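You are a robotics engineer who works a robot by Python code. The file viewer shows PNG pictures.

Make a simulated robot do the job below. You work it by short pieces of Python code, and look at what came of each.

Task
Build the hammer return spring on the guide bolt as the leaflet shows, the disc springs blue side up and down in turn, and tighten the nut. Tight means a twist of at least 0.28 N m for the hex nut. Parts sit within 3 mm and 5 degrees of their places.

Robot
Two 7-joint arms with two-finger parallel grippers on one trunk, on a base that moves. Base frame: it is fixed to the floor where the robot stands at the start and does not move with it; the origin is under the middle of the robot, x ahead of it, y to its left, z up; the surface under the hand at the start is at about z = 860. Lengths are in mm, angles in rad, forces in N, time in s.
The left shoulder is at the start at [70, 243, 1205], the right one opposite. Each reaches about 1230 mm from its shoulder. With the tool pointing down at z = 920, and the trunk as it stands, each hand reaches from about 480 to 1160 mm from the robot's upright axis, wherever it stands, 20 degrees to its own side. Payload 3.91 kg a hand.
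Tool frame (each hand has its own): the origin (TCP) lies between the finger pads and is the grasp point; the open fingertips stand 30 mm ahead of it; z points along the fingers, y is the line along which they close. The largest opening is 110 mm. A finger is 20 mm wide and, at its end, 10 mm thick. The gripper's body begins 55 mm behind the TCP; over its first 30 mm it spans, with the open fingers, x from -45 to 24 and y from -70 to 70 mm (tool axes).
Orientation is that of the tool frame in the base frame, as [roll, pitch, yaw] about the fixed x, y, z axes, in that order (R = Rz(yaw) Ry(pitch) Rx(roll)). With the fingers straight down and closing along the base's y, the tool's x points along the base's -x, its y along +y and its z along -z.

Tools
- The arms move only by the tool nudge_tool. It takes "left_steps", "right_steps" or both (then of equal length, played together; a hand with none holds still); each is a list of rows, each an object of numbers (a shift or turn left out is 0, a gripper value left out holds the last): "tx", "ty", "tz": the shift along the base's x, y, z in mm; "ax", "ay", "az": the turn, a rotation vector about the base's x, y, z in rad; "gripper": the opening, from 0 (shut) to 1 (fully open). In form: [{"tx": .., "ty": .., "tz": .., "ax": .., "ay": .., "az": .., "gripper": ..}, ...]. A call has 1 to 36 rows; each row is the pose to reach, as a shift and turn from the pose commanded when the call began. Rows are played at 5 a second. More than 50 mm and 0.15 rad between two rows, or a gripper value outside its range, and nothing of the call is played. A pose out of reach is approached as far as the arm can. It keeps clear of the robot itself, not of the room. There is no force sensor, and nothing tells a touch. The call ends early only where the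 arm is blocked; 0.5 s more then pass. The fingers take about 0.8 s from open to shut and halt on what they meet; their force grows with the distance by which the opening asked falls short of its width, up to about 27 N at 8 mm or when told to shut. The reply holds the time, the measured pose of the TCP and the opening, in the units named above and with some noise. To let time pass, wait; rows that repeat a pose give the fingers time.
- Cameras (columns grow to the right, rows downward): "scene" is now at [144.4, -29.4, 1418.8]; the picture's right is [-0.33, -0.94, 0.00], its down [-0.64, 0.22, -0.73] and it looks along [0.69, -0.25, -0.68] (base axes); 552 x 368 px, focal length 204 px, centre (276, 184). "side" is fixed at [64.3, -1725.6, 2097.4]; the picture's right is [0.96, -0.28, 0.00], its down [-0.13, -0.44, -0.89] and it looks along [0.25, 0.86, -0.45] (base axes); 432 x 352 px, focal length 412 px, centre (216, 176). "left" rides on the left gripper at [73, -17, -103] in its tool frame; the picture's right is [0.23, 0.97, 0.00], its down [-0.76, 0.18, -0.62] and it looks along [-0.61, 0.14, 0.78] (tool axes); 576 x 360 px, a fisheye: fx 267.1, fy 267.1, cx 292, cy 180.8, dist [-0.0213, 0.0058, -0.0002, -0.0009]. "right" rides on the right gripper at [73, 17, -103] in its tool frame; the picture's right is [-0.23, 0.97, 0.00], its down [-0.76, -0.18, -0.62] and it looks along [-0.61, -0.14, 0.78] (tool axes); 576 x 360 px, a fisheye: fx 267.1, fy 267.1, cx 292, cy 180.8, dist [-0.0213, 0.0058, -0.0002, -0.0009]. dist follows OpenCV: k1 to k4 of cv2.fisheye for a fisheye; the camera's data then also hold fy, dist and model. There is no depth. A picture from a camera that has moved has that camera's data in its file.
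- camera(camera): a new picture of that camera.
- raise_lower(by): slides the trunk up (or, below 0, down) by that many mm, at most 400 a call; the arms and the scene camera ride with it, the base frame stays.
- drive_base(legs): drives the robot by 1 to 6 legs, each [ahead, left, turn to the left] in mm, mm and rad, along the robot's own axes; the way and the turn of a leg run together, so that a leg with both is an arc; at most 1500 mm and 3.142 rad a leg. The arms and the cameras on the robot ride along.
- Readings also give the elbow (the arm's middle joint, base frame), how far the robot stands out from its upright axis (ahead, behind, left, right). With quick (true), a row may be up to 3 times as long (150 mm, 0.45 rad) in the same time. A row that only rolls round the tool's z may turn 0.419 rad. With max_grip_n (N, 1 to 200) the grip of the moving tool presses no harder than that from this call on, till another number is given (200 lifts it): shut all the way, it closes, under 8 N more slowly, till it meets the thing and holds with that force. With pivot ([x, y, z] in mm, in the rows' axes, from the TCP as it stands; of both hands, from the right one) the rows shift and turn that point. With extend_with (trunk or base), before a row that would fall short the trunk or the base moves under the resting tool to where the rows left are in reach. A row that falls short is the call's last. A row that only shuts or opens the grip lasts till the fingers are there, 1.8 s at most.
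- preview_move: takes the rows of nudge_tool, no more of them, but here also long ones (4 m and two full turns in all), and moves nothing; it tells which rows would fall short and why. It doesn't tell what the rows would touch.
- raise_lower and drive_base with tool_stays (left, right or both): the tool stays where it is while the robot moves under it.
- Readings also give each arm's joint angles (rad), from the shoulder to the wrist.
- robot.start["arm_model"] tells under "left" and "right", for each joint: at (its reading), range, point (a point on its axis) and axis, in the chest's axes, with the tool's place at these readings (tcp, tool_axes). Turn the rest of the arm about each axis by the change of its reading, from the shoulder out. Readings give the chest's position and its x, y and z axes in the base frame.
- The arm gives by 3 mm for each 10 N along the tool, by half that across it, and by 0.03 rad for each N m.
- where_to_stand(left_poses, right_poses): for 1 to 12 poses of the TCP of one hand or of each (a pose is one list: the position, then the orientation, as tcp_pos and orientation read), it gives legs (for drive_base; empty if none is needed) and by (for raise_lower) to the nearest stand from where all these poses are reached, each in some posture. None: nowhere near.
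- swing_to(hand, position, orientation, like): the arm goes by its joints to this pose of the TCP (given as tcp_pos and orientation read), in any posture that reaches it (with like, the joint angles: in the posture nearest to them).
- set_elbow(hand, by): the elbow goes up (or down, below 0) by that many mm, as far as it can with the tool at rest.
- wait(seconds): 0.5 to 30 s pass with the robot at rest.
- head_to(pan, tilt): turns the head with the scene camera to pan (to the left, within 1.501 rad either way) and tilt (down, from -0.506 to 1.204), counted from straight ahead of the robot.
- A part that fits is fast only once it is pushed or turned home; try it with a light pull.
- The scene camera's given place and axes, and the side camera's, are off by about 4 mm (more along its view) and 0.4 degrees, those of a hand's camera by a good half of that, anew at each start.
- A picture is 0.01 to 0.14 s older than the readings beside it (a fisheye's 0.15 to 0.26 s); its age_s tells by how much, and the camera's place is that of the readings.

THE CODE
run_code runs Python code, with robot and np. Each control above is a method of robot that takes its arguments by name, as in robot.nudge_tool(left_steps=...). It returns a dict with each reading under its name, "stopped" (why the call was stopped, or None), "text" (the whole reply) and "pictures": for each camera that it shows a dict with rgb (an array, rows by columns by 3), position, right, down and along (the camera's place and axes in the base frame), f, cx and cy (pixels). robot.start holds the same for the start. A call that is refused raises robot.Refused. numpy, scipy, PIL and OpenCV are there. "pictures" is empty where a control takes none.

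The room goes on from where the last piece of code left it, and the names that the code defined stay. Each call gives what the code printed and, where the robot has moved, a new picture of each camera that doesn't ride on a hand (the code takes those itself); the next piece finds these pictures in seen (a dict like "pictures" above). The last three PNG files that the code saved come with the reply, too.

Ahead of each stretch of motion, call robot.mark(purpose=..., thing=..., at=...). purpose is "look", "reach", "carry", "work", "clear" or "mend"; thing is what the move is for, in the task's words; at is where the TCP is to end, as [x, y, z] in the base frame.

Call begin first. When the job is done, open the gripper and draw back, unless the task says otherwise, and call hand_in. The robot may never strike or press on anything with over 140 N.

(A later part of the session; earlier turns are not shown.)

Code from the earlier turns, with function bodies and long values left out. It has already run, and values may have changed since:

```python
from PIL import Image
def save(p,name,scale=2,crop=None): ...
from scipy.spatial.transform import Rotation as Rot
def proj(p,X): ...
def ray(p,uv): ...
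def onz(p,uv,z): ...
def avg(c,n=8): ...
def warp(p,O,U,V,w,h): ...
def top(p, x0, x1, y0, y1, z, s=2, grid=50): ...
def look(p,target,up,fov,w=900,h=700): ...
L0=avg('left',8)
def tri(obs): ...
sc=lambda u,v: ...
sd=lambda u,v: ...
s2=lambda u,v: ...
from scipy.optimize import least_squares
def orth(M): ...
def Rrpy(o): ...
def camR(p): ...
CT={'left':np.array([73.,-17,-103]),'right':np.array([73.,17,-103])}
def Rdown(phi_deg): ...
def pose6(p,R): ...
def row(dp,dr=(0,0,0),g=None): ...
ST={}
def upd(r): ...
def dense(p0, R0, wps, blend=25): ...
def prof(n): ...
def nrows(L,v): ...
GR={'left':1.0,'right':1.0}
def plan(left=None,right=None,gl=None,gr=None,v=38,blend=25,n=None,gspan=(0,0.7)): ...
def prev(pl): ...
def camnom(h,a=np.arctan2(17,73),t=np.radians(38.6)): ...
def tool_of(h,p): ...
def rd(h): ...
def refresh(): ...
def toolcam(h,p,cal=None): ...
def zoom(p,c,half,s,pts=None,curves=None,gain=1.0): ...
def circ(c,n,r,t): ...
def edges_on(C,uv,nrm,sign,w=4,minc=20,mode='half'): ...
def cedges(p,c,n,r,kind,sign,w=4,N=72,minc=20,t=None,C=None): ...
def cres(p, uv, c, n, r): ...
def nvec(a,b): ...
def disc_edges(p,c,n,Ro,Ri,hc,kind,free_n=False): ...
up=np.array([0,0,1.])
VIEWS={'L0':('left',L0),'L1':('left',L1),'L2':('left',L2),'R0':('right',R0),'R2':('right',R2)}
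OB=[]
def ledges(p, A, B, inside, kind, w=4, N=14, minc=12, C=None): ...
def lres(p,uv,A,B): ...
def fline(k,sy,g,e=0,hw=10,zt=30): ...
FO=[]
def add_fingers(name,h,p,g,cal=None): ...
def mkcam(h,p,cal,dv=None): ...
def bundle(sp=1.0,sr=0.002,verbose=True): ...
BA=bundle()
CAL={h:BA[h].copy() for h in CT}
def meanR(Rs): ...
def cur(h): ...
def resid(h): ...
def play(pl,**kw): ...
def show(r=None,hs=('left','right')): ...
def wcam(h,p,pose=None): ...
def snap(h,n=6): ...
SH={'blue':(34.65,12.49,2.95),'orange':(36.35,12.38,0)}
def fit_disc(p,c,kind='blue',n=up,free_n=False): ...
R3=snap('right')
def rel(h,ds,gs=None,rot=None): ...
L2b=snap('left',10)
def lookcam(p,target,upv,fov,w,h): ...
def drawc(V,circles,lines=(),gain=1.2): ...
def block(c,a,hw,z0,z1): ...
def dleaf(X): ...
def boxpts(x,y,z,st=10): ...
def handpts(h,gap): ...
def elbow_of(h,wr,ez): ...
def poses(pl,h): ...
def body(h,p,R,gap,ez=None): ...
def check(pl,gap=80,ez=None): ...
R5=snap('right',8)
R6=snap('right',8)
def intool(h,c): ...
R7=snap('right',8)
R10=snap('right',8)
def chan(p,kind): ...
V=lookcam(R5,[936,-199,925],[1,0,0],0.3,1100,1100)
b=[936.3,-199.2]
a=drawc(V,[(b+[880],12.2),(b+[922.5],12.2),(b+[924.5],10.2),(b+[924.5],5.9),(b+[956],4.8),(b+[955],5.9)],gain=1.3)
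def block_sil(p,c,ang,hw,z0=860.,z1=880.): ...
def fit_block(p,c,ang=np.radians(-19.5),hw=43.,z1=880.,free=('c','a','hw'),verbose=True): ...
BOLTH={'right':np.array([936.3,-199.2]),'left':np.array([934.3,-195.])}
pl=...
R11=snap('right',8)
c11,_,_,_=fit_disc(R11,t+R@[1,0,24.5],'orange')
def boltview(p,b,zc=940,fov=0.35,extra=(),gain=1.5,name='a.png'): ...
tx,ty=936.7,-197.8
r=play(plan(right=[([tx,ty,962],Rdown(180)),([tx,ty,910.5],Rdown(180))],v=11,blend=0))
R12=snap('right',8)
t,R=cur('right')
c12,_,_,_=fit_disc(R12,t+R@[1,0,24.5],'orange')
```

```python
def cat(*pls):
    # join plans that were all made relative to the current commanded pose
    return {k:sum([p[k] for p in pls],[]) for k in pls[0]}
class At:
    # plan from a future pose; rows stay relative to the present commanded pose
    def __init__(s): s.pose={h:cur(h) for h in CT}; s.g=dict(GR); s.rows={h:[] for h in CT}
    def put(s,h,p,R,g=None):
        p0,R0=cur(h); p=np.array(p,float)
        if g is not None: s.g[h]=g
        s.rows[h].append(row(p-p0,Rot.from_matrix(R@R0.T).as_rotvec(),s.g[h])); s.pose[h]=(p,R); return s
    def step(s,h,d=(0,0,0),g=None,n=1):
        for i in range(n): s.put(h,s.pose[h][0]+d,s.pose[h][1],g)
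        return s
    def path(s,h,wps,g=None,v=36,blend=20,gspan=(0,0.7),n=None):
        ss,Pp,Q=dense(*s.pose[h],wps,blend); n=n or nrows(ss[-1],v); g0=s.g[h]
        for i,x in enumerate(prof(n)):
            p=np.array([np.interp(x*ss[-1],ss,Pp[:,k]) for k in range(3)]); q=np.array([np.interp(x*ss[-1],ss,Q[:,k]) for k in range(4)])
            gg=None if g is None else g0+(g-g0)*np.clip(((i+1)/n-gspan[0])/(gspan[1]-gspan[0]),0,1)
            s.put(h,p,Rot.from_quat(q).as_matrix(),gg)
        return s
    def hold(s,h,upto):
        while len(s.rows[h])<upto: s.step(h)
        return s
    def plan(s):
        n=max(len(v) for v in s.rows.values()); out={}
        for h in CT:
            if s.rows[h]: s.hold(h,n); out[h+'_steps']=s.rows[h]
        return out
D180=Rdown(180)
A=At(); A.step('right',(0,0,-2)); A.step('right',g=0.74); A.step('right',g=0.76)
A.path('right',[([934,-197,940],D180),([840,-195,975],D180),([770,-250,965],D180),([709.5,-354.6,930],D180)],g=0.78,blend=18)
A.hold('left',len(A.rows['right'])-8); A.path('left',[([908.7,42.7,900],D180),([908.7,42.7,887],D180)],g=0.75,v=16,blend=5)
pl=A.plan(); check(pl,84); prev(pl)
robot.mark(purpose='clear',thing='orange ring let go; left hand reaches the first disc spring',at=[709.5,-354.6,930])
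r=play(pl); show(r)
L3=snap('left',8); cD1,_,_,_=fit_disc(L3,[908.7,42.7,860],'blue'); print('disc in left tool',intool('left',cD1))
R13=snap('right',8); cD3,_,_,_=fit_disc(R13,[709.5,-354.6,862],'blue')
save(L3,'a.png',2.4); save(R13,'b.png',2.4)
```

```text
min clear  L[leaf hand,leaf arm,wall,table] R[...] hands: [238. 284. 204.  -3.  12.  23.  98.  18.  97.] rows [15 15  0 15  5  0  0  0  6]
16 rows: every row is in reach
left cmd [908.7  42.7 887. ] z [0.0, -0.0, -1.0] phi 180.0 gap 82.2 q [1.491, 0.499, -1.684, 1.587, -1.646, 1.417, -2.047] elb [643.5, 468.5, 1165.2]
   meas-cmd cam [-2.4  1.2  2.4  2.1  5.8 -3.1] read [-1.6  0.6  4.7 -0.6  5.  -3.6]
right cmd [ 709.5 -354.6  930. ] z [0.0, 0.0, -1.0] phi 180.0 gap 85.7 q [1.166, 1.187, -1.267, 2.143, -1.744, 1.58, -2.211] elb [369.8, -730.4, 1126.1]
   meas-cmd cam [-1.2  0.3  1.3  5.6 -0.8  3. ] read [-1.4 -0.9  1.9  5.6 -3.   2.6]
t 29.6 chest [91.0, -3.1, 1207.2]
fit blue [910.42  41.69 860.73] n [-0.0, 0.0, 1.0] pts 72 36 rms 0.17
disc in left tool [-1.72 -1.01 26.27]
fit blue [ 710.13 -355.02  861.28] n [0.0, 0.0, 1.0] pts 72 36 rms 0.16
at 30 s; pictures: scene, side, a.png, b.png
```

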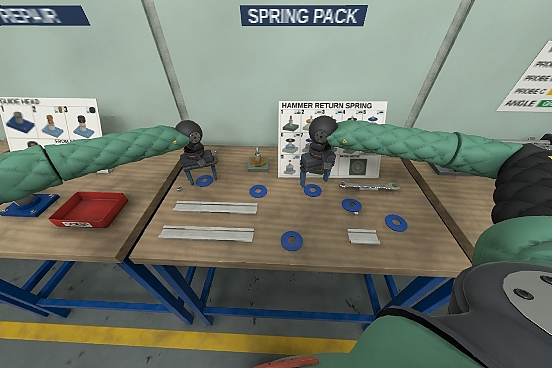

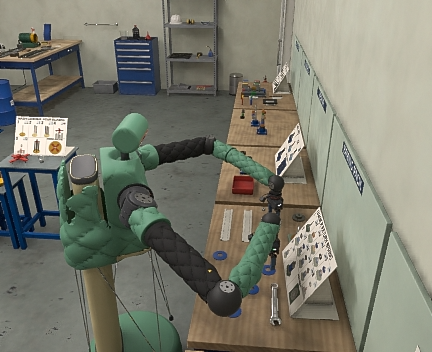

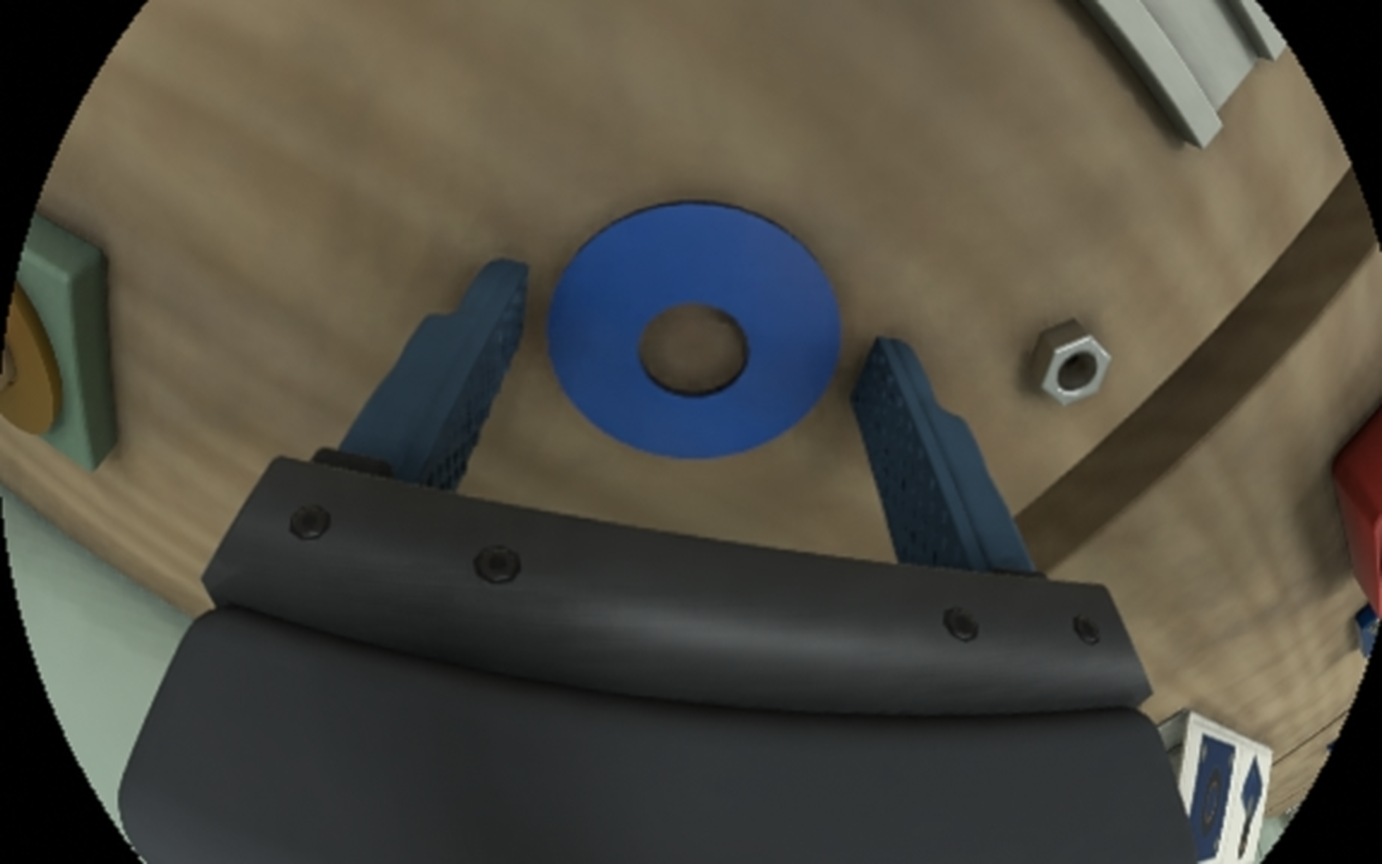

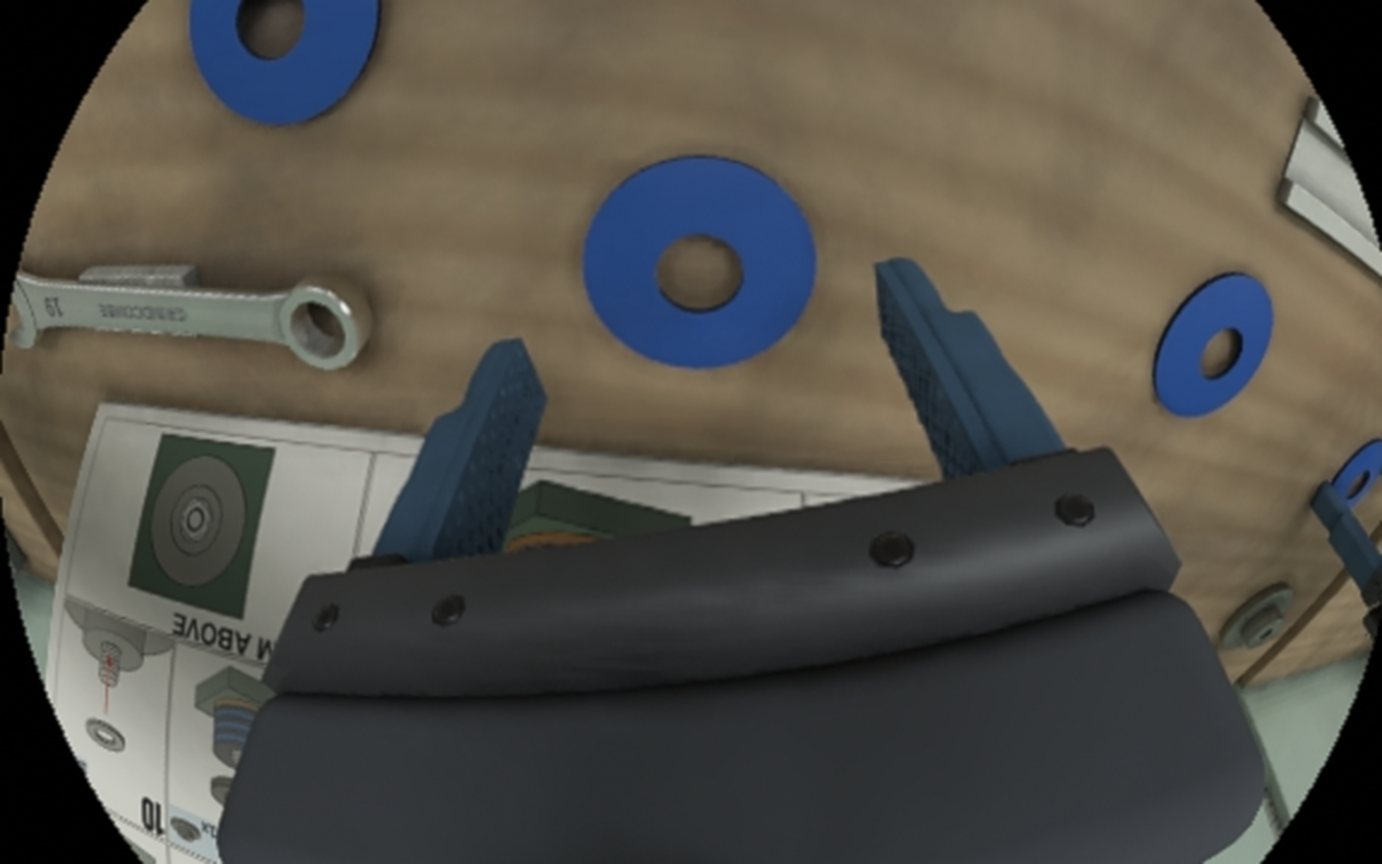

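```python
def held(h,kind='blue',guess=(0,0,26.3),n=8,flip=False):
    p=snap(h,n); t,R=cur(h); nn=-R[:,2]
    c,_,_,_=fit_disc(p,t+R@np.array(guess,float),kind,n=nn); c2,n2,_,_=fit_disc(p,c,kind,n=nn,free_n=True)
    print(h,'in tool',intool(h,c),'free',intool(h,c2),'n',np.round(R.T@n2,3).tolist(),'gap',ST[h+'_finger_gap']); return p,intool(h,c),intool(h,c2),R.T@n2
robot.mark(purpose='reach',thing='first disc spring',at=[908.7,42.7,887])
r=play(At().step('left',(0,0,0.3),g=0.5).plan(),max_grip_n=12)
L4,*_=held('left',guess=(-1.7,0,26.3))
robot.mark(purpose='carry',thing='first disc spring, blue side up, onto the guide bolt',at=[934,-195,913])
r=play(At().path('left',[([909,40,901],D180)],v=6).plan()); show(r,['left'])
L5,*_=held('left',guess=(-1.7,0,26.3)); save(L5,'a.png',2.4)
```

```text
fit blue [910.3   42.55 860.83] n [-0.0, 0.0, 1.0] pts 67 36 rms 0.19
fit blue [910.34  42.57 860.75] n [-0.003, 0.001, 1.0] pts 67 36 rms 0.19
left in tool [-1.6  -0.15 26.47] free [-1.64 -0.13 26.55] n [0.003, 0.001, -1.0] gap 68.9
left cmd [909.  40. 901.] z [0.0, -0.0, -1.0] phi 180.0 gap 68.9 q [1.503, 0.496, -1.677, 1.592, -1.641, 1.429, -2.033] elb [640.5, 465.7, 1169.7]
   meas-cmd cam [-2.  -0.2  0.5 -0.6  2.2  5.7] read [-1.7 -0.3  2.   2.6 -1.   2.6]
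t 32.0 chest [90.4, -3.2, 1206.8]
fit blue [910.54  39.85 874.67] n [-0.0, -0.0, 1.0] pts 65 36 rms 0.17
fit blue [910.58  39.86 874.6 ] n [-0.002, -0.0, 1.0] pts 65 36 rms 0.16
left in tool [-1.54 -0.15 26.33] free [-1.58 -0.14 26.4 ] n [0.002, -0.0, -1.0] gap 68.9
at 32 s; pictures: scene, side, a.png
```

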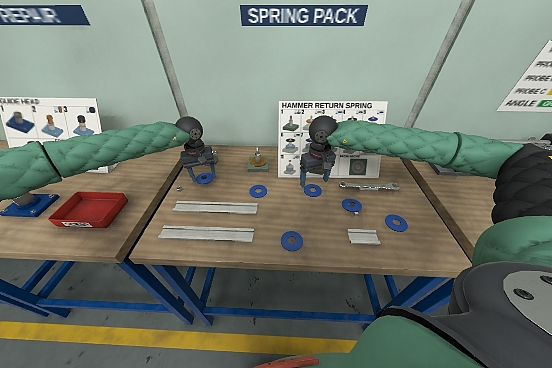

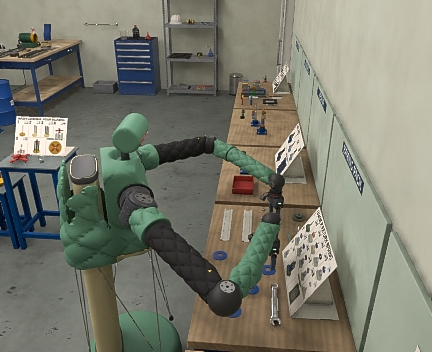

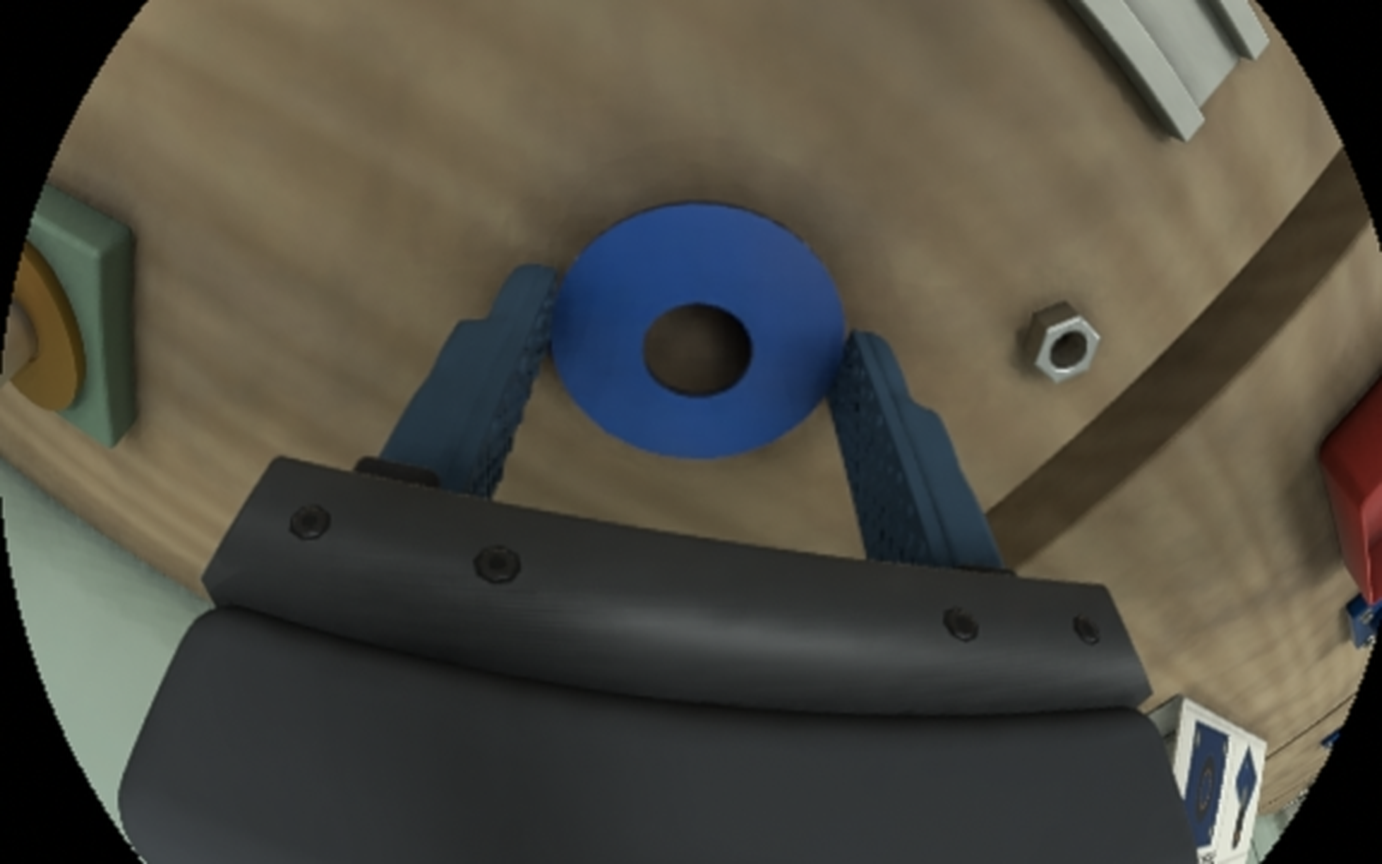

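```python
from scipy.spatial import ConvexHull
def sil_pts(p,c,profile,N=80):
    X=np.vstack([circ([c[0],c[1],c[2]+dz],up,r,np.linspace(0,2*np.pi,120,endpoint=False)) for r,dz in profile]); uv=proj(p,X)
    H=uv[ConvexHull(uv).vertices]; H=np.vstack([H,H[:1]]); s=np.r_[0,np.cumsum(np.linalg.norm(np.diff(H,axis=0),axis=1))]
    ss=np.linspace(0,s[-1],N,endpoint=False); f=lambda q:np.stack([np.interp(q%s[-1],s,H[:,k]) for k in(0,1)],1)
    P_=f(ss); T=f(ss+0.5)-f(ss-0.5); n=np.stack([T[:,1],-T[:,0]],1); n/=np.linalg.norm(n,axis=1,keepdims=True); n*=np.sign(((P_-P_.mean(0))*n).sum(1))[:,None]
    return P_,n
def sil_res(p,uv,c,profile):
    if len(uv)==0: return np.zeros(0)
    X=np.vstack([circ([c[0],c[1],c[2]+dz],up,r,np.linspace(0,2*np.pi,120,endpoint=False)) for r,dz in profile]); E=ConvexHull(proj(p,X)).equations
    return (uv@E[:,:2].T+E[:,2]).max(1)
STUD=[(5.1,0),(5.95,-0.9),(5.95,-8)]
def fit_stud(p,c,kind='red',sign=1,profile=STUD,freez=False,minc=20,ws=(6,3.5),far=-0.35):
    c=np.array(c,float)
    for w in ws:
        P_,n=sil_pts(p,c,profile); ax=proj(p,c+[0,0,1])-proj(p,c); ax/=np.linalg.norm(ax); k=n@ax>far
        e,_=edges_on(chan(p,kind),P_[k],n[k],sign,w,minc); c0=c.copy()
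        s=least_squares(lambda x:np.r_[sil_res(p,e,x,profile),(x-c0)*[0.02,0.02,0.02 if freez else 100]],c,loss='cauchy',f_scale=0.3,diff_step=1e-5); c=s.x
    print('stud',c,len(e),'mad %.2f mean %.2f'%(np.median(np.abs(s.fun[:-3])),np.median(s.fun[:-3]))); return c,e
fit_stud(R11,[935.6,-197.7,957.5],'orange',-1); fit_stud(R11,[935.6,-197.7,957.5],'orange',-1,freez=True)
tx,ty=934,-195.85
A=At().path('left',[([911,25,925],D180),([925,-110,996],D180),([931,-165,1003],D180),([tx,ty,1001],D180),([tx,ty,965],D180)],v=24,blend=9)
pl=A.plan(); check(pl,70); print(np.array([p for p,_ in poses(pl,'left')]).round(0).tolist()); prev(pl)
r=play(pl); show(r,['left'])
L6,ct,_,_=held('left',guess=(-1.5,0,26.3)); t,R=cur('left'); cd=t+R@ct
cs,e=fit_stud(L6,[935.5,-196,957.5]); fit_block(L6,cs[:2],np.radians(-18.5),44.1,free=('z',))
boltview(L6,cs[:2],extra=[(cd+[0,0,3],12.5)]); print('disc centre',cd,'offset',cs[:2]-cd[:2])
```

```text
stud [ 935.27 -197.89  957.5 ] 42 mad 0.31 mean -0.21
stud [ 942.04 -199.11  947.64] 44 mad 0.13 mean -0.01
min clear  L[leaf hand,leaf arm,wall,table] R[...] hands: [ 16.  69. 102.  16.  62. 147. 260.  40. 100.] rows [15 15 13  0  0  0  0  0 15]
[[909.0, 37.0, 906.0], [910.0, 31.0, 916.0], [912.0, 18.0, 928.0], [914.0, -3.0, 940.0], [916.0, -24.0, 951.0], [918.0, -45.0, 962.0], [920.0, -66.0, 973.0], [923.0, -87.0, 984.0], [925.0, -108.0, 995.0], [927.0, -132.0, 999.0], [930.0, -155.0, 1002.0], [932.0, -179.0, 1002.0], [934.0, -195.0, 996.0], [934.0, -196.0, 981.0], [934.0, -196.0, 970.0], [934.0, -196.0, 965.0]]
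16 rows: every row is in reach
left cmd [ 934.   -195.85  965.  ] z [0.0, 0.0, -1.0] phi 180.0 gap 68.9 q [1.545, 0.086, -1.627, 1.25, -1.583, 1.501, -1.974] elb [693.6, 254.7, 1198.5]
   meas-cmd cam [-0.4 -0.6 -0.6  3.1  2.7  4. ] read [0.4 0.3 0.8 2.6 1.  2.6]
t 35.5 chest [90.9, -5.5, 1214.5]
fit blue [ 935.4  -196.15  938.78] n [-0.0, 0.0, 1.0] pts 66 36 rms 0.33
fit blue [ 935.53 -196.1   938.48] n [-0.007, 0.002, 1.0] pts 66 36 rms 0.32
left in tool [-1.4  -0.3  26.22] free [-1.53 -0.25 26.52] n [0.007, 0.002, -1.0] gap 68.9
stud [ 931.14 -198.38  957.5 ] 36 mad 0.18 mean -0.04
block [ 934.12 -198.4 ] ang -18.50 hw 44.10 dz -3.19 [0, 30, 10, 29] mad 0.10
disc centre [ 935.4  -196.15  938.78] offset [-4.26 -2.24]
at 36 s; pictures: scene, side, a.png
```

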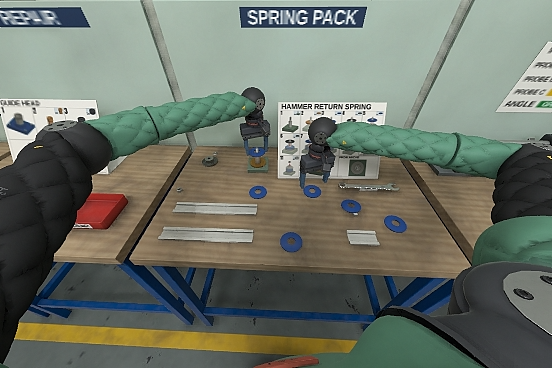

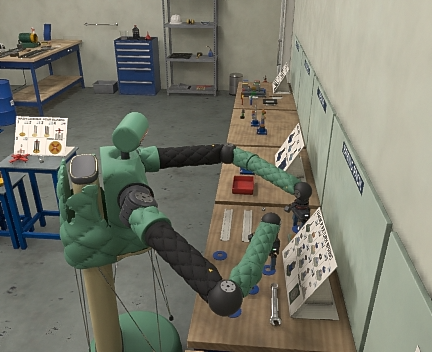

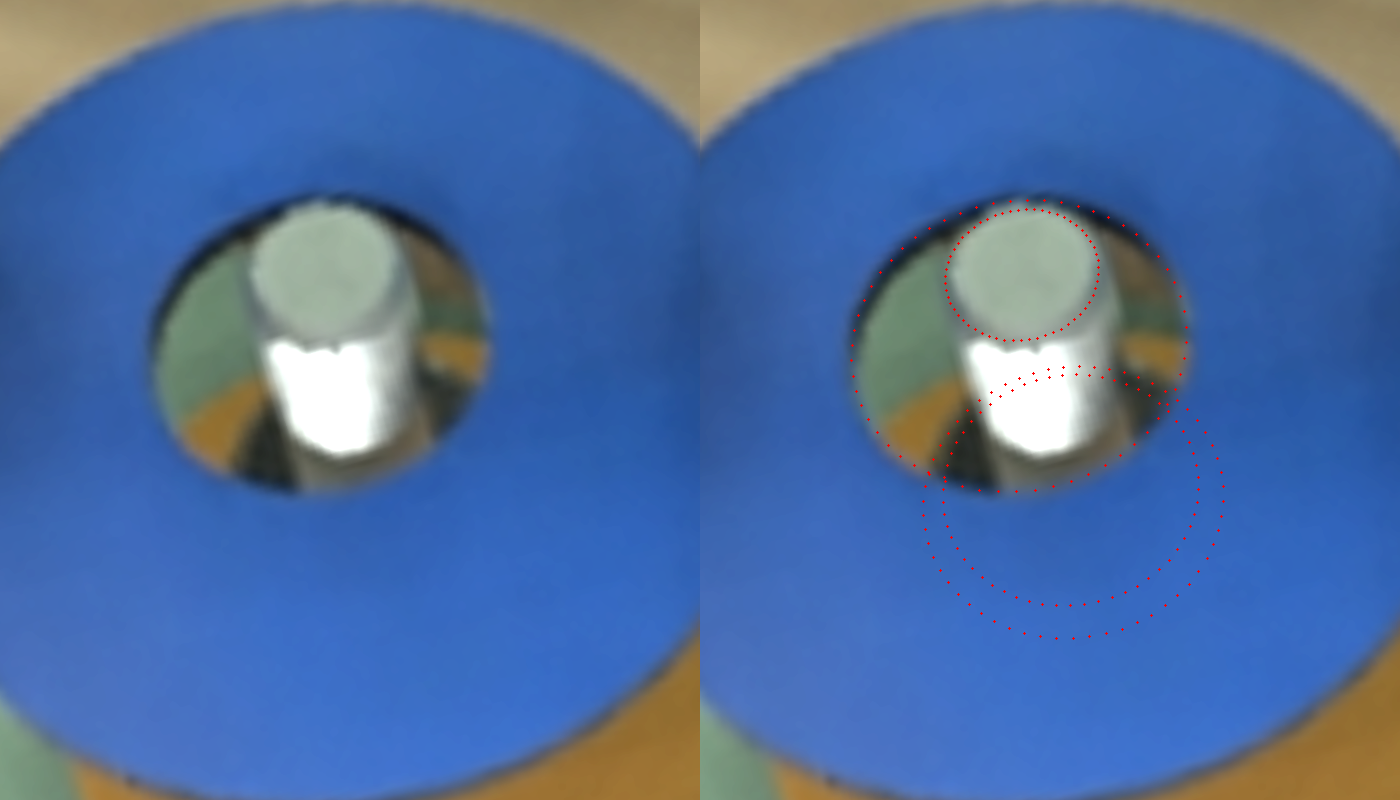

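```python
for nm,q in dict(L2b=L2b,L3=L3,L6=L6,L5=L5,R3=R3,R5=R5,R6=R6,R7=R7,R10=R10,R11=R11,R12=R12,R13=R13).items(): VIEWS[nm]=(q['hand'],q['raw'])
WV=dict(L2b=L2b,L3=L3,L6=L6,L5=L5,R3=R3,R5=R5,R6=R6,R7=R7,R10=R10,R11=R11,R12=R12,R13=R13)
OB=[o for o in OB if o[1]!='O']
def addob(v,nm,c=None):
    q=WV[v]; n=nvec(0.12,-0.02) if nm=='D5' else up; c=np.r_[BA[nm],867 if nm=='D5' else 861.5] if c is None else c
    e=disc_edges(q,c,n,*SH['blue'],'blue')
    if e and len(e[0])>20: OB.append((v,nm,e[0],e[1])); print(v,nm,len(e[0]),len(e[1]),e[2],end=' | ')
for v,names in dict(L3=['D1'],R3=['D5','D4'],R6=['D2','D3','D5','D1'],R10=['D2','D3','D1'],R11=['D1'],R13=['D3','D2','D5'],R5=['D1']).items():
    for nm in names: addob(v,nm)
print()
for nm in('L3','R3','R5','R7','R13'): add_fingers(nm,WV[nm]['hand'],WV[nm],WV[nm]['gap'],CAL[WV[nm]['hand']])
BO=[]
for v,c,dz in(('L2b',[934.3,-194.8],0),('R5',[936.1,-199.2],0),('R11',[935.3,-197.6],0),('R12',[935.5,-197.8],-2),('L6',[934.1,-198.4],-3)):
    q=WV[v]; hw=43.1 if v=='L2b' else 44.1
    for k,(A_,B_,I) in enumerate(block_sil(q,np.array(c),np.radians(-18.5),hw)):
        e=ledges(q,A_+up*dz,B_+up*dz,I,'green',w=4,N=24,minc=14); rr=lres(q,e,A_+up*dz,B_+up*dz); e=e[np.abs(rr)<1.2]
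        if len(e)>4: BO.append((v,k,e,A_[2]<870))
print([(b_[0],b_[1],len(b_[2]),b_[3]) for b_ in BO])
SO=[('R11',fit_stud(R11,[935.6,-197.7,957.5],'orange',-1)[1]),('L6',fit_stud(L6,[931.2,-198.4,957.5])[1]),('R5',fit_stud(R5,[936.3,-199.2,958],'grey',1,minc=12)[1]),('L2b',fit_stud(L2b,[934.8,-195.5,956],'grey',1,minc=15,far=-0.9,ws=(3.5,))[1])]
def bundle2(sp=0.9,sr=0.0025,verbose=True):
    vs=sorted({o[0] for o in OB}|{o[0] for o in BO}|{o[0] for o in SO}); ns=sorted({o[1] for o in OB})
    names={}; x0=[]
    def add(k,v): names[k]=slice(len(x0),len(x0)+len(v)); x0.extend(v)
    add('left',CAL['left']); add('right',CAL['right']); add('shape',[34.7,12.5,3,863,867.5,0.12,-0.02]); add('fing',[0.8,9.8,30]); add('bolt',[934.5,-197,np.radians(-18.5),44.2,879,957,0])
    for n in ns: add(n,BA[n])
    for v in vs: add(v,[0]*6)
    def res(x):
        G=lambda k:x[names[k]]; out=[]; Ro,Ri,hc,zd,z5,a5,b5=G('shape'); bx,by,ba,hw,z1,zt,dr=G('bolt')
        cams={v:mkcam(VIEWS[v][0],VIEWS[v][1],G(VIEWS[v][0]),G(v)) for v in vs}
        for v,nm,eo,ei in OB:
            n=nvec(a5,b5) if nm=='D5' else up; c=np.r_[G(nm),z5 if nm=='D5' else zd]
            out+= [cres(cams[v],eo,c,n,Ro)/0.6,cres(cams[v],ei,c+n*hc,n,Ri)/0.7]
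        for name,h,g,sy,k,e in FO:
            A,B,_=fline(k,sy,g,*G('fing')); out.append(lres(toolcam(h,VIEWS['L0'][1],G(h)),e,A,B)/0.9)
        for v,k,e,near in BO:
            A,B,_=block_sil(cams[v],np.array([bx,by]),ba,hw,860,z1)[k]; out.append(lres(cams[v],e,A,B)/(1.5 if near else 0.7))
        for v,e in SO: out.append((sil_res(cams[v],e,[bx,by,zt],STUD)-dr)/0.7)
        for h in CT: out+=[G(h)[:3]/1.7,G(h)[3:]/0.004]
        for v in vs: out+=[G(v)[:3]/sp,G(v)[3:]/sr]
        out.append((G('fing')-[0.2,10,30])/[0.5,0.4,0.3]); out.append([(zd-863)/0.6,dr/0.3])
        return np.concatenate(out)
    s=least_squares(res,np.array(x0,float),loss='soft_l1',x_scale='jac',max_nfev=25); sd=np.sqrt(np.diag(np.linalg.pinv(s.jac.T@s.jac)))
    out={k:s.x[v] for k,v in names.items()}
    print('cost',s.cost,len(s.fun))
    for k,v in names.items():
        m=np.array([1,1,1,1e3,1e3,1e3]) if len(s.x[v])==6 else 1
        print(k,s.x[v]*m,'+-',sd[v]*m)
    return out
BA2=bundle2()
def dirw(v):
    h=VIEWS[v][0]; t,R=tool_of(h,VIEWS[v][1]); dv=BA2[v]; return t+dv[:3],Rot.from_rotvec(dv[3:]).as_matrix()@R
t,R=dirw('L6'); print('L6 true pose',t,R[:,2]*1000)
q=toolcam('left',L6,BA2['left']); SH['blue']=tuple(BA2['shape'][:3]); c,_,_,_=fit_disc(q,[-1.4,-0.3,26.2],n=-up); print('disc world',t+R@c)
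```

```text
L3 D1 72 36 [910.41  41.69 860.73] | R3 D5 72 36 [ 591.48 -450.54  864.82] | R3 D4 26 0 [ 529.73 -191.98  864.58] | R6 D2 43 13 [ 775.48 -152.46  861.95] | R6 D3 72 36 [ 710.09 -354.6   860.42] | R6 D5 31 9 [ 591.94 -449.93  865.06] | R6 D1 72 36 [910.04  42.58 860.8 ] | R10 D2 58 36 [ 779.69 -151.67  863.74] | R10 D3 72 36 [ 713.52 -353.64  862.69] | R10 D1 72 36 [912.35  41.81 863.45] | R11 D1 48 36 [910.1   41.02 864.27] | R13 D3 72 36 [ 710.13 -355.02  861.27] | R13 D2 72 36 [ 776.61 -152.55  860.24] | R13 D5 39 23 [ 592.26 -450.62  866.9 ] | R5 D1 66 36 [910.8   39.8  863.26] | 
L3 -1 tip 7 -0.5 | L3 -1 far 11 0.42 | L3 -1 top 4 -0.39 | L3 1 tip 11 0.04 | L3 1 far 12 -0.57 | L3 1 near 12 -0.06 | L3 1 top 4 0.62 | 
R3 -1 tip 6 0.18 | R3 -1 far 12 0.38 | R3 -1 top 4 -0.46 | R3 1 tip 4 0.12 | R3 1 far 12 -0.13 | R3 1 near 9 -0.06 | R3 1 top 4 0.45 | 
R5 -1 tip 12 -0.46 | R5 -1 far 12 0.76 | R5 -1 near 9 0.17 | R5 -1 top 3 -0.56 | R5 1 tip 12 -0.12 | R5 1 far 12 -0.09 | R5 1 near 9 -0.7 | 
R7 -1 far 6 3.4 | R7 -1 top 3 -1.01 | R7 1 tip 8 -1.51 | R7 1 top 3 0.74 | 
R13 -1 tip 12 -0.3 | R13 -1 far 12 0.6 | R13 -1 top 4 -0.57 | R13 1 tip 12 0.25 | R13 1 far 12 -0.41 | R13 1 near 10 -0.36 | R13 1 top 4 0.76 | 
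[('L2b', 0, 19, np.False_), ('L2b', 1, 24, np.True_), ('L2b', 3, 9, np.False_), ('R5', 0, 19, np.False_), ('R5', 1, 24, np.True_), ('R5', 2, 24, np.False_), ('R5', 3, 24, np.False_), ('R11', 1, 24, np.True_), ('R11', 2, 12, np.False_), ('R11', 3, 14, np.False_), ('R12', 0, 11, np.False_), ('R12', 1, 24, np.True_), ('R12', 2, 15, np.False_), ('R12', 3, 14, np.False_), ('L6', 1, 24, np.True_), ('L6', 2, 8, np.False_), ('L6', 3, 23, np.False_)]
stud [ 935.27 -197.89  957.5 ] 42 mad 0.31 mean -0.21
stud [ 931.11 -198.45  957.5 ] 40 mad 0.22 mean -0.09
stud [ 935.55 -198.9   958.  ] 50 mad 0.23 mean -0.12
numpy/_core/fromnumeric.py:3860: RuntimeWarning: Mean of empty slice.
  return _methods._mean(a, axis=axis, dtype=dtype,
stud [ 934.8 -195.5  956. ] 0 mad nan mean nan
cost 156.12008761967934 3503
left [ 0.17  0.69  0.59 -0.24 -2.16  2.62] +- [0.37 0.32 0.46 1.62 2.49 1.56]
right [ 0.91  0.3  -2.66 -2.25  1.48  0.5 ] +- [0.28 0.2  0.47 1.03 1.58 1.12]
shape [ 34.81  12.59   2.99 862.48 866.52   0.12  -0.01] +- [0.06 0.04 0.07 0.55 0.63 0.   0.  ]
fing [ 0.82  9.74 29.87] +- [0.12 0.05 0.32]
bolt [ 935.62 -197.42   -0.32   44.98  876.56  956.03   -0.52] +- [0.62 0.45 0.   0.27 0.88 0.58 0.12]
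D1 [909.33  42.96] +- [0.59 0.45]
D2 [ 776.21 -151.49] +- [0.45 0.37]
D3 [ 709.71 -354.5 ] +- [0.48 0.47]
D4 [ 529.58 -190.74] +- [0.5  0.59]
D5 [ 591.09 -451.22] +- [0.56 0.69]
D6 [ 476.41 -548.73] +- [0.76 0.99]
L0 [ 0.22  0.17  0.74 -0.8  -0.68  0.34] +- [0.72 0.71 1.02 2.18 2.29 2.41]
L1 [ 0.42 -0.47  0.41 -1.94 -0.71  0.71] +- [0.77 0.84 0.97 2.59 2.35 2.52]
L2 [ 0.15  0.31  0.29  0.3  -0.43 -0.  ] +- [0.5  0.47 0.48 2.4  2.43 2.5 ]
L2b [-0.05  0.08 -0.07  0.26  0.11 -0.05] +- [0.67 0.77 0.77 2.2  2.38 2.22]
L3 [ 1.05 -0.06 -0.06 -0.35 -0.23  0.  ] +- [0.53 0.45 0.41 2.32 2.33 2.5 ]
L6 [ 0.82  0.96  4.16  0.25 -0.09  0.37] +- [0.56 0.5  0.71 1.91 2.33 2.3 ]
R0 [-0.    0.78 -0.53  0.55 -0.12 -0.21] +- [0.62 0.62 0.66 1.66 1.96 1.11]
R10 [-3.16 -1.62 -0.79 -1.24 -0.13 -0.53] +- [0.43 0.39 0.39 1.43 2.05 1.04]
R11 [-1.33 -0.63 -0.83 -0.73 -0.18  0.67] +- [0.56 0.44 0.58 1.45 2.24 1.79]
R12 [-1.44  0.35  0.59  0.64  0.88  0.08] +- [0.57 0.45 0.53 2.5  2.57 2.16]
R13 [ 0.16 -0.01  0.66 -0.28 -0.97 -1.68] +- [0.44 0.46 0.38 1.38 2.   1.13]
R2 [ 0.04  0.35  0.19  0.37 -0.2   0.04] +- [0.46 0.48 0.44 1.29 1.76 1.07]
R3 [-0.05 -1.   -0.18 -0.72  0.28  0.85] +- [0.46 0.52 0.45 1.94 2.37 1.3 ]
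R5 [-0.6   0.13 -1.63 -1.02  0.76  1.77] +- [0.55 0.44 0.63 1.46 2.05 1.78]
R6 [ 1.37 -0.11  1.35 -0.36 -0.35 -0.02] +- [0.4  0.4  0.39 1.28 1.84 1.05]
L6 true pose [ 934.47 -195.53  968.51] [  -2.65    3.38 -999.99]
fit blue [-1.79 -0.22 26.64] n [0.0, 0.0, -1.0] pts 66 36 rms 0.31
disc world [ 936.18 -195.65  941.87]
at 36 s; pictures: none, as the robot has not moved
```

```python
CAL={h:BA2[h].copy() for h in CT}
STUD=[(4.85,0),(5.72,-0.9),(5.72,-8)]; BANG=BA2['bolt'][2]; HW=45.0; ZP=876.6; ZT=956.0
def locate(p,guess,kind='red',sign=1,stud=True):
    # guess = (x,y,dz) of the bolt in this hand's commanded frame
    x=np.array(guess,float)
    for w in(7,4):
        E=[ledges(p,A+up*x[2],B+up*x[2],I,'green',w=w,N=30,minc=14) for A,B,I in block_sil(p,x[:2],BANG,HW,z1=ZP)]
        es=np.zeros((0,2))
        if stud:
            c=np.array([x[0],x[1],ZT+x[2]]); P_,n=sil_pts(p,c,STUD); ax=proj(p,c+[0,0,1])-proj(p,c); ax/=np.linalg.norm(ax); k=n@ax>-0.35
            es,_=edges_on(chan(p,kind),P_[k],n[k],sign,w,20)
        x0=x.copy()
        def f(x):
            o=[lres(p,e,A+up*x[2],B+up*x[2])*(0.4 if A[2]<870 else 1) for e,(A,B,I) in zip(E,block_sil(p,x[:2],BANG,HW,z1=ZP))]
            return np.concatenate(o+[sil_res(p,es,[x[0],x[1],ZT+x[2]],STUD),(x-x0)*0.02])
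        s=least_squares(f,x,loss='cauchy',f_scale=0.3,diff_step=None); x=s.x
    sd=np.sqrt(np.diag(np.linalg.pinv(s.jac.T@s.jac)))*0.5
    print('bolt',x,'+-',sd,[len(e) for e in E],len(es),'mad %.2f'%np.median(np.abs(s.fun))); return x
L6=wcam('left',L6['raw']); xb=locate(L6,[934,-198.4,-3])
t,R=cur('left'); cd,_,_,_=fit_disc(L6,t+R@[-1.8,-0.2,26.6]); off=xb[:2]-cd[:2]; print(off)
tx,ty=t[:2]+off
r=play(At().path('left',[([tx,ty,961],D180),([tx,ty,909.5],D180)],v=11,blend=0).plan()); show(r,['left'])
L7,ct,_,_=held('left',guess=(-1.8,0,26.6)); xb7=locate(L7,xb,stud=False); save(L7,'a.png',2.4)
print('fingertips true z',cur('left')[0][2]-30-xb7[2])
```

```text
bolt [ 935.32 -197.94   -3.83] +- [0.17 0.08 0.27] [0, 30, 11, 30] 49 mad 0.15
fit blue [ 935.77 -196.07  938.38] n [-0.0, 0.0, 1.0] pts 66 36 rms 0.31
[-0.45 -1.87]
left cmd [ 933.55 -197.72  909.5 ] z [0.0, 0.0, -1.0] phi 180.0 gap 68.3 q [1.497, 0.079, -1.655, 1.236, -1.62, 1.454, -1.974] elb [690.1, 247.2, 1168.9]
   meas-cmd cam [-2.   1.1  4.8  0.2 -0.8  3.9] read [-2.2  1.   6.5  0.6 -3.   2.6]
t 37.3 chest [90.2, -5.8, 1213.6]
fit blue [ 935.78 -197.9   882.88] n [-0.0, 0.0, 1.0] pts 52 19 rms 0.38
fit blue [ 936.11 -197.75  882.3 ] n [-0.025, 0.009, 1.0] pts 52 19 rms 0.30
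left in tool [-2.23 -0.18 26.62] free [-2.56 -0.04 27.2 ] n [0.025, 0.009, -1.0] gap 68.3
bolt [ 936.99 -197.61   -5.3 ] +- [0.16 0.09 0.22] [13, 30, 20, 18] 0 mad 0.13
fingertips true z 884.7972902366164
at 37 s; pictures: scene, side, a.png
```

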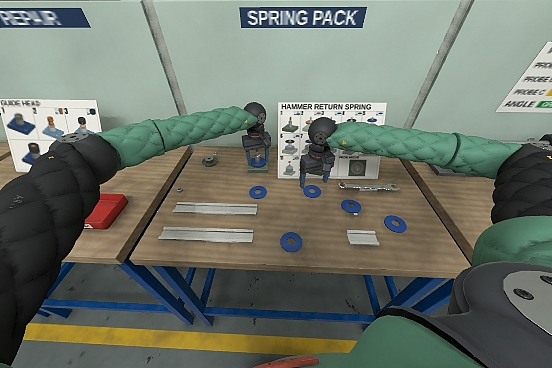

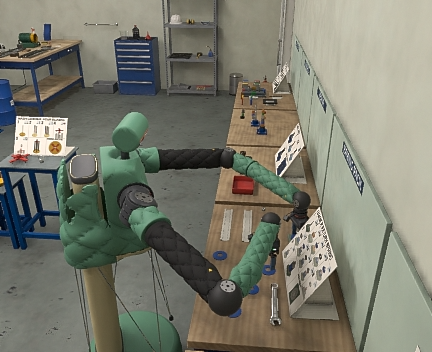

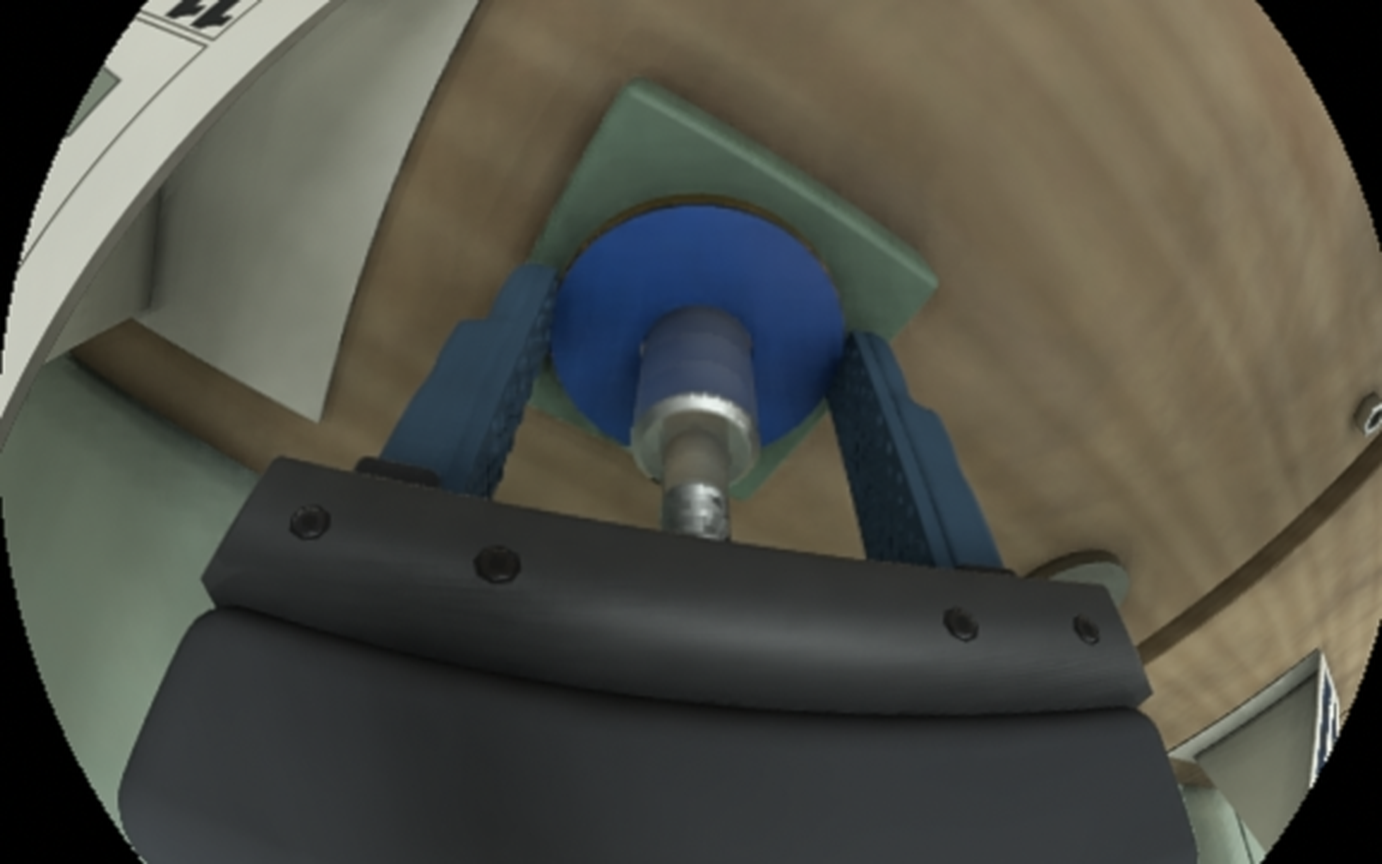

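```python
AM=robot.start['arm_model']
def fk(h,q):
    m=AM[h]; R=np.eye(3); t=np.zeros(3); pts=[]; axs=[]
    for i in range(7):
        a=np.array(m['axis'][i]); a=a/np.linalg.norm(a); p=np.array(m['point'][i]); pts.append(R@p+t); axs.append(R@a)
        Ri=Rot.from_rotvec(a*(q[i]-m['at'][i])).as_matrix(); t=R@(p-Ri@p)+t; R=R@Ri
    C=np.array(ST['chest axes']).T; c=np.array(ST['chest position'])
    return c+C@(R@np.array(m['tcp'])+t),C@R@orth(np.array(m['tool_axes']).T),[c+C@p for p in pts],[C@a for a in axs]
def ik_path(h,ps,q=None):
    q=np.array(ST[h+'_joint angles'] if q is None else q,float); p0,R0,_,_=fk(h,ST[h+'_joint angles']); pc,Rc=cur(h); out=[]
    for p,R in ps:
        p=p+(p0-pc)
        for it in range(6):
            t,Q,pts,axs=fk(h,q); e=np.r_[(p-t)/300,Rot.from_matrix(R@Q.T).as_rotvec()]
            J=np.array([np.r_[np.cross(a,t-pt)/300,a] for a,pt in zip(axs,pts)]).T
            q=q+J.T@np.linalg.solve(J@J.T+1e-4*np.eye(6),e)
        out.append((q.copy(),fk(h,q)[2][3]))
    return out
for h in CT: print(h,fk(h,ST[h+'_joint angles'])[0],cur(h)[0],fk(h,ST[h+'_joint angles'])[2][3],ST[h+'_elbow'])
def Rzx(z,x):
    z=np.array(z,float); z/=np.linalg.norm(z); x=np.array(x,float); x-=z*(x@z); x/=np.linalg.norm(x); return np.stack([x,np.cross(z,x),z],1)
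Hc=np.array([700,-150,1030.])
for az,(nm,aR,aL) in [(az,o) for az in(90,75) for o in [('R back,L up',0,90),('R up, L back',90,0),('R45up L45down',45,-45),('R45down L45up',-45,45),('R back,L down',0,-90)]]:
    ax=np.array([np.cos(np.radians(az)),np.sin(np.radians(az)),0]); back=np.cross(up,ax)
    xd=lambda a:np.cos(np.radians(a))*back+np.sin(np.radians(a))*up
    RR=Rzx(ax,xd(aR)); RL=Rzx(-ax,xd(aL))
    A=At().path('right',[(Hc-ax*27,RR)]).path('left',[([900,-170,1010],D180),(Hc+ax*70,RL)]); pl=A.plan()
    print(az,nm,len(pl['left_steps']),'turn R %.0f L %.0f'%(np.degrees(Rot.from_matrix(RR@D180.T).magnitude()),np.degrees(Rot.from_matrix(RL@D180.T).magnitude())))
    for h in CT:
        o=ik_path(h,poses(pl,h)); print('   ',h,o[-1][0],o[-1][1].round(0),'min|j6|',min(abs(x[0][5]) for x in o).round(2))
```

```text
left [ 921.45 -196.71  925.83] [ 933.55 -197.72  909.5 ] [ 688.05  243.71 1172.7 ] [690.1, 247.2, 1168.9]
right [ 696.9  -353.24  939.43] [ 709.5 -354.6  930. ] [ 369.14 -734.59 1129.03] [372.7, -730.8, 1130.0]
90 R back,L up 24 turn R 90 L 120
    left [ 0.89  0.71 -1.13  2.11 -1.    0.39 -0.99] [495. 564. 957.] min|j6| 0.39
    right [ 0.66  1.1  -0.85  2.11 -0.47  0.73 -3.03] [ 332. -717. 1016.] min|j6| 0.73
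90 R up, L back 21 turn R 120 L 90
    left [ 0.77  0.65 -0.99  2.11 -1.17  0.49 -2.44] [476. 543. 910.] min|j6| 0.49
    right [ 0.79  1.15 -1.02  2.11 -0.35  0.7  -1.57] [ 341. -727. 1050.] min|j6| 0.7
90 R45up L45down 21 turn R 98 L 98
    left [ 0.81  0.67 -1.03  2.11 -1.12  0.46 -3.25] [482. 551. 925.] min|j6| 0.41
    right [ 0.72  1.12 -0.93  2.11 -0.41  0.71 -2.29] [ 336. -722. 1031.] min|j6| 0.71
90 R45down L45up 21 turn R 98 L 98
    left [ 0.8   0.67 -1.02  2.11 -1.13  0.47 -1.68] [481. 549. 922.] min|j6| 0.47
    right [ 0.62  1.09 -0.8   2.11 -0.51  0.74 -3.78] [ 329. -713. 1003.] min|j6| 0.68
90 R back,L down 24 turn R 90 L 120
    left [ 1.69  0.69 -2.07  2.11 -2.06 -0.44 -2.82] [ 585.  556. 1251.] min|j6| 0.08
    right [ 0.66  1.1  -0.85  2.11 -0.47  0.73 -3.03] [ 332. -717. 1016.] min|j6| 0.73
75 R back,L up 23 turn R 91 L 112
    left [ 0.91  0.63 -1.08  1.95 -0.73  0.73 -1.22] [518. 532. 950.] min|j6| 0.73
    right [ 0.55  1.15 -0.79  2.23 -0.56  0.41 -2.96] [ 297. -730. 1018.] min|j6| 0.41
75 R up, L back 23 turn R 129 L 91
    left [ 0.78  0.56 -0.91  1.95 -0.91  0.83 -2.66] [496. 503. 896.] min|j6| 0.83
    right [ 0.69  1.2  -0.96  2.23 -0.36  0.37 -1.58] [ 308. -740. 1054.] min|j6| 0.37
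75 R45up L45down 22 turn R 104 L 104
    left [ 0.77  0.56 -0.9   1.95 -0.92  0.84 -3.44] [494. 500. 891.] min|j6| 0.74
    right [ 0.61  1.18 -0.86  2.23 -0.47  0.39 -2.26] [ 302. -735. 1035.] min|j6| 0.39
75 R45down L45up 20 turn R 94 L 94
    left [ 0.82  0.59 -0.98  1.95 -0.85  0.79 -1.92] [504. 515. 915.] min|j6| 0.79
    right [ 0.51  1.13 -0.73  2.23 -0.63  0.42 -3.69] [ 294. -726. 1006.] min|j6| 0.39
75 R back,L down 26 turn R 91 L 129
    left [ 0.8   0.58 -0.94  1.95 -0.88  0.81 -4.25] [500. 509. 904.] min|j6| 0.52
    right [ 0.55  1.15 -0.79  2.23 -0.56  0.41 -2.96] [ 297. -730. 1018.] min|j6| 0.41
at 37 s; pictures: none, as the robot has not moved
```

```python
R14=snap('right',8); cD3,_,_,_=fit_disc(R14,[710,-355,862])
A=At()
A.step('left',(0,0,4.5)).step('left',g=0.72).step('left',g=0.75).path('left',[([933,-197,945],D180),([900,-170,1000],D180)],g=0.78,v=26,blend=12)
A.path('right',[([cD3[0],cD3[1],897],D180),([cD3[0],cD3[1],886.5],D180)],g=0.74,v=12,blend=4); A.step('right',n=2)
pl=A.plan(); check(pl,84); print(len(pl['left_steps']))
robot.mark(purpose='reach',thing='second disc spring (right hand), while the left lets go of the first',at=[float(cD3[0]),float(cD3[1]),887])
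r=play(pl); show(r)
R15,*_=held('right',guess=(0,0,26.5))
L8=snap('left',8); save(L8,'a.png',2.4); save(R15,'b.png',2.4)
```

```text
fit blue [ 710.43 -355.91  861.49] n [0.0, 0.0, 1.0] pts 72 36 rms 0.15
min clear  L[leaf hand,leaf arm,wall,table] R[...] hands: [ 13.  54. 101.  24.  45. 124. 259.  -4.  93.] rows [4 0 0 0 3 4 3 4 0]
10
left cmd [ 900. -170. 1000.] z [0.0, 0.0, -1.0] phi 180.0 gap 85.5 q [1.578, 0.168, -1.607, 1.407, -1.567, 1.527, -1.899] elb [689.5, 296.7, 1217.6]
   meas-cmd cam [-2.2  2.7 -0.9 -0.9 -0.   3.7] read [-3.6  2.6  0.3 -1.6 -3.   2.6]
right cmd [ 710.43 -355.91  886.5 ] z [0.0, 0.0, -1.0] phi 180.0 gap 80.8 q [1.115, 1.176, -1.302, 2.122, -1.806, 1.525, -2.217] elb [370.8, -730.7, 1116.7]
   meas-cmd cam [-1.  -0.8  2.8  1.1  1.3  1.7] read [-2.3  0.4  3.3  0.6 -1.   2.6]
t 39.9 chest [90.9, -5.1, 1212.4]
fit blue [ 711.02 -355.14  859.61] n [0.0, 0.0, 1.0] pts 72 36 rms 0.15
fit blue [ 711.   -355.13  859.67] n [0.002, 0.0, 1.0] pts 72 36 rms 0.15
right in tool [-0.6   0.77 26.89] free [-0.57  0.78 26.83] n [-0.002, 0.0, -1.0] gap 80.8
at 40 s; pictures: scene, side, a.png, b.png
```

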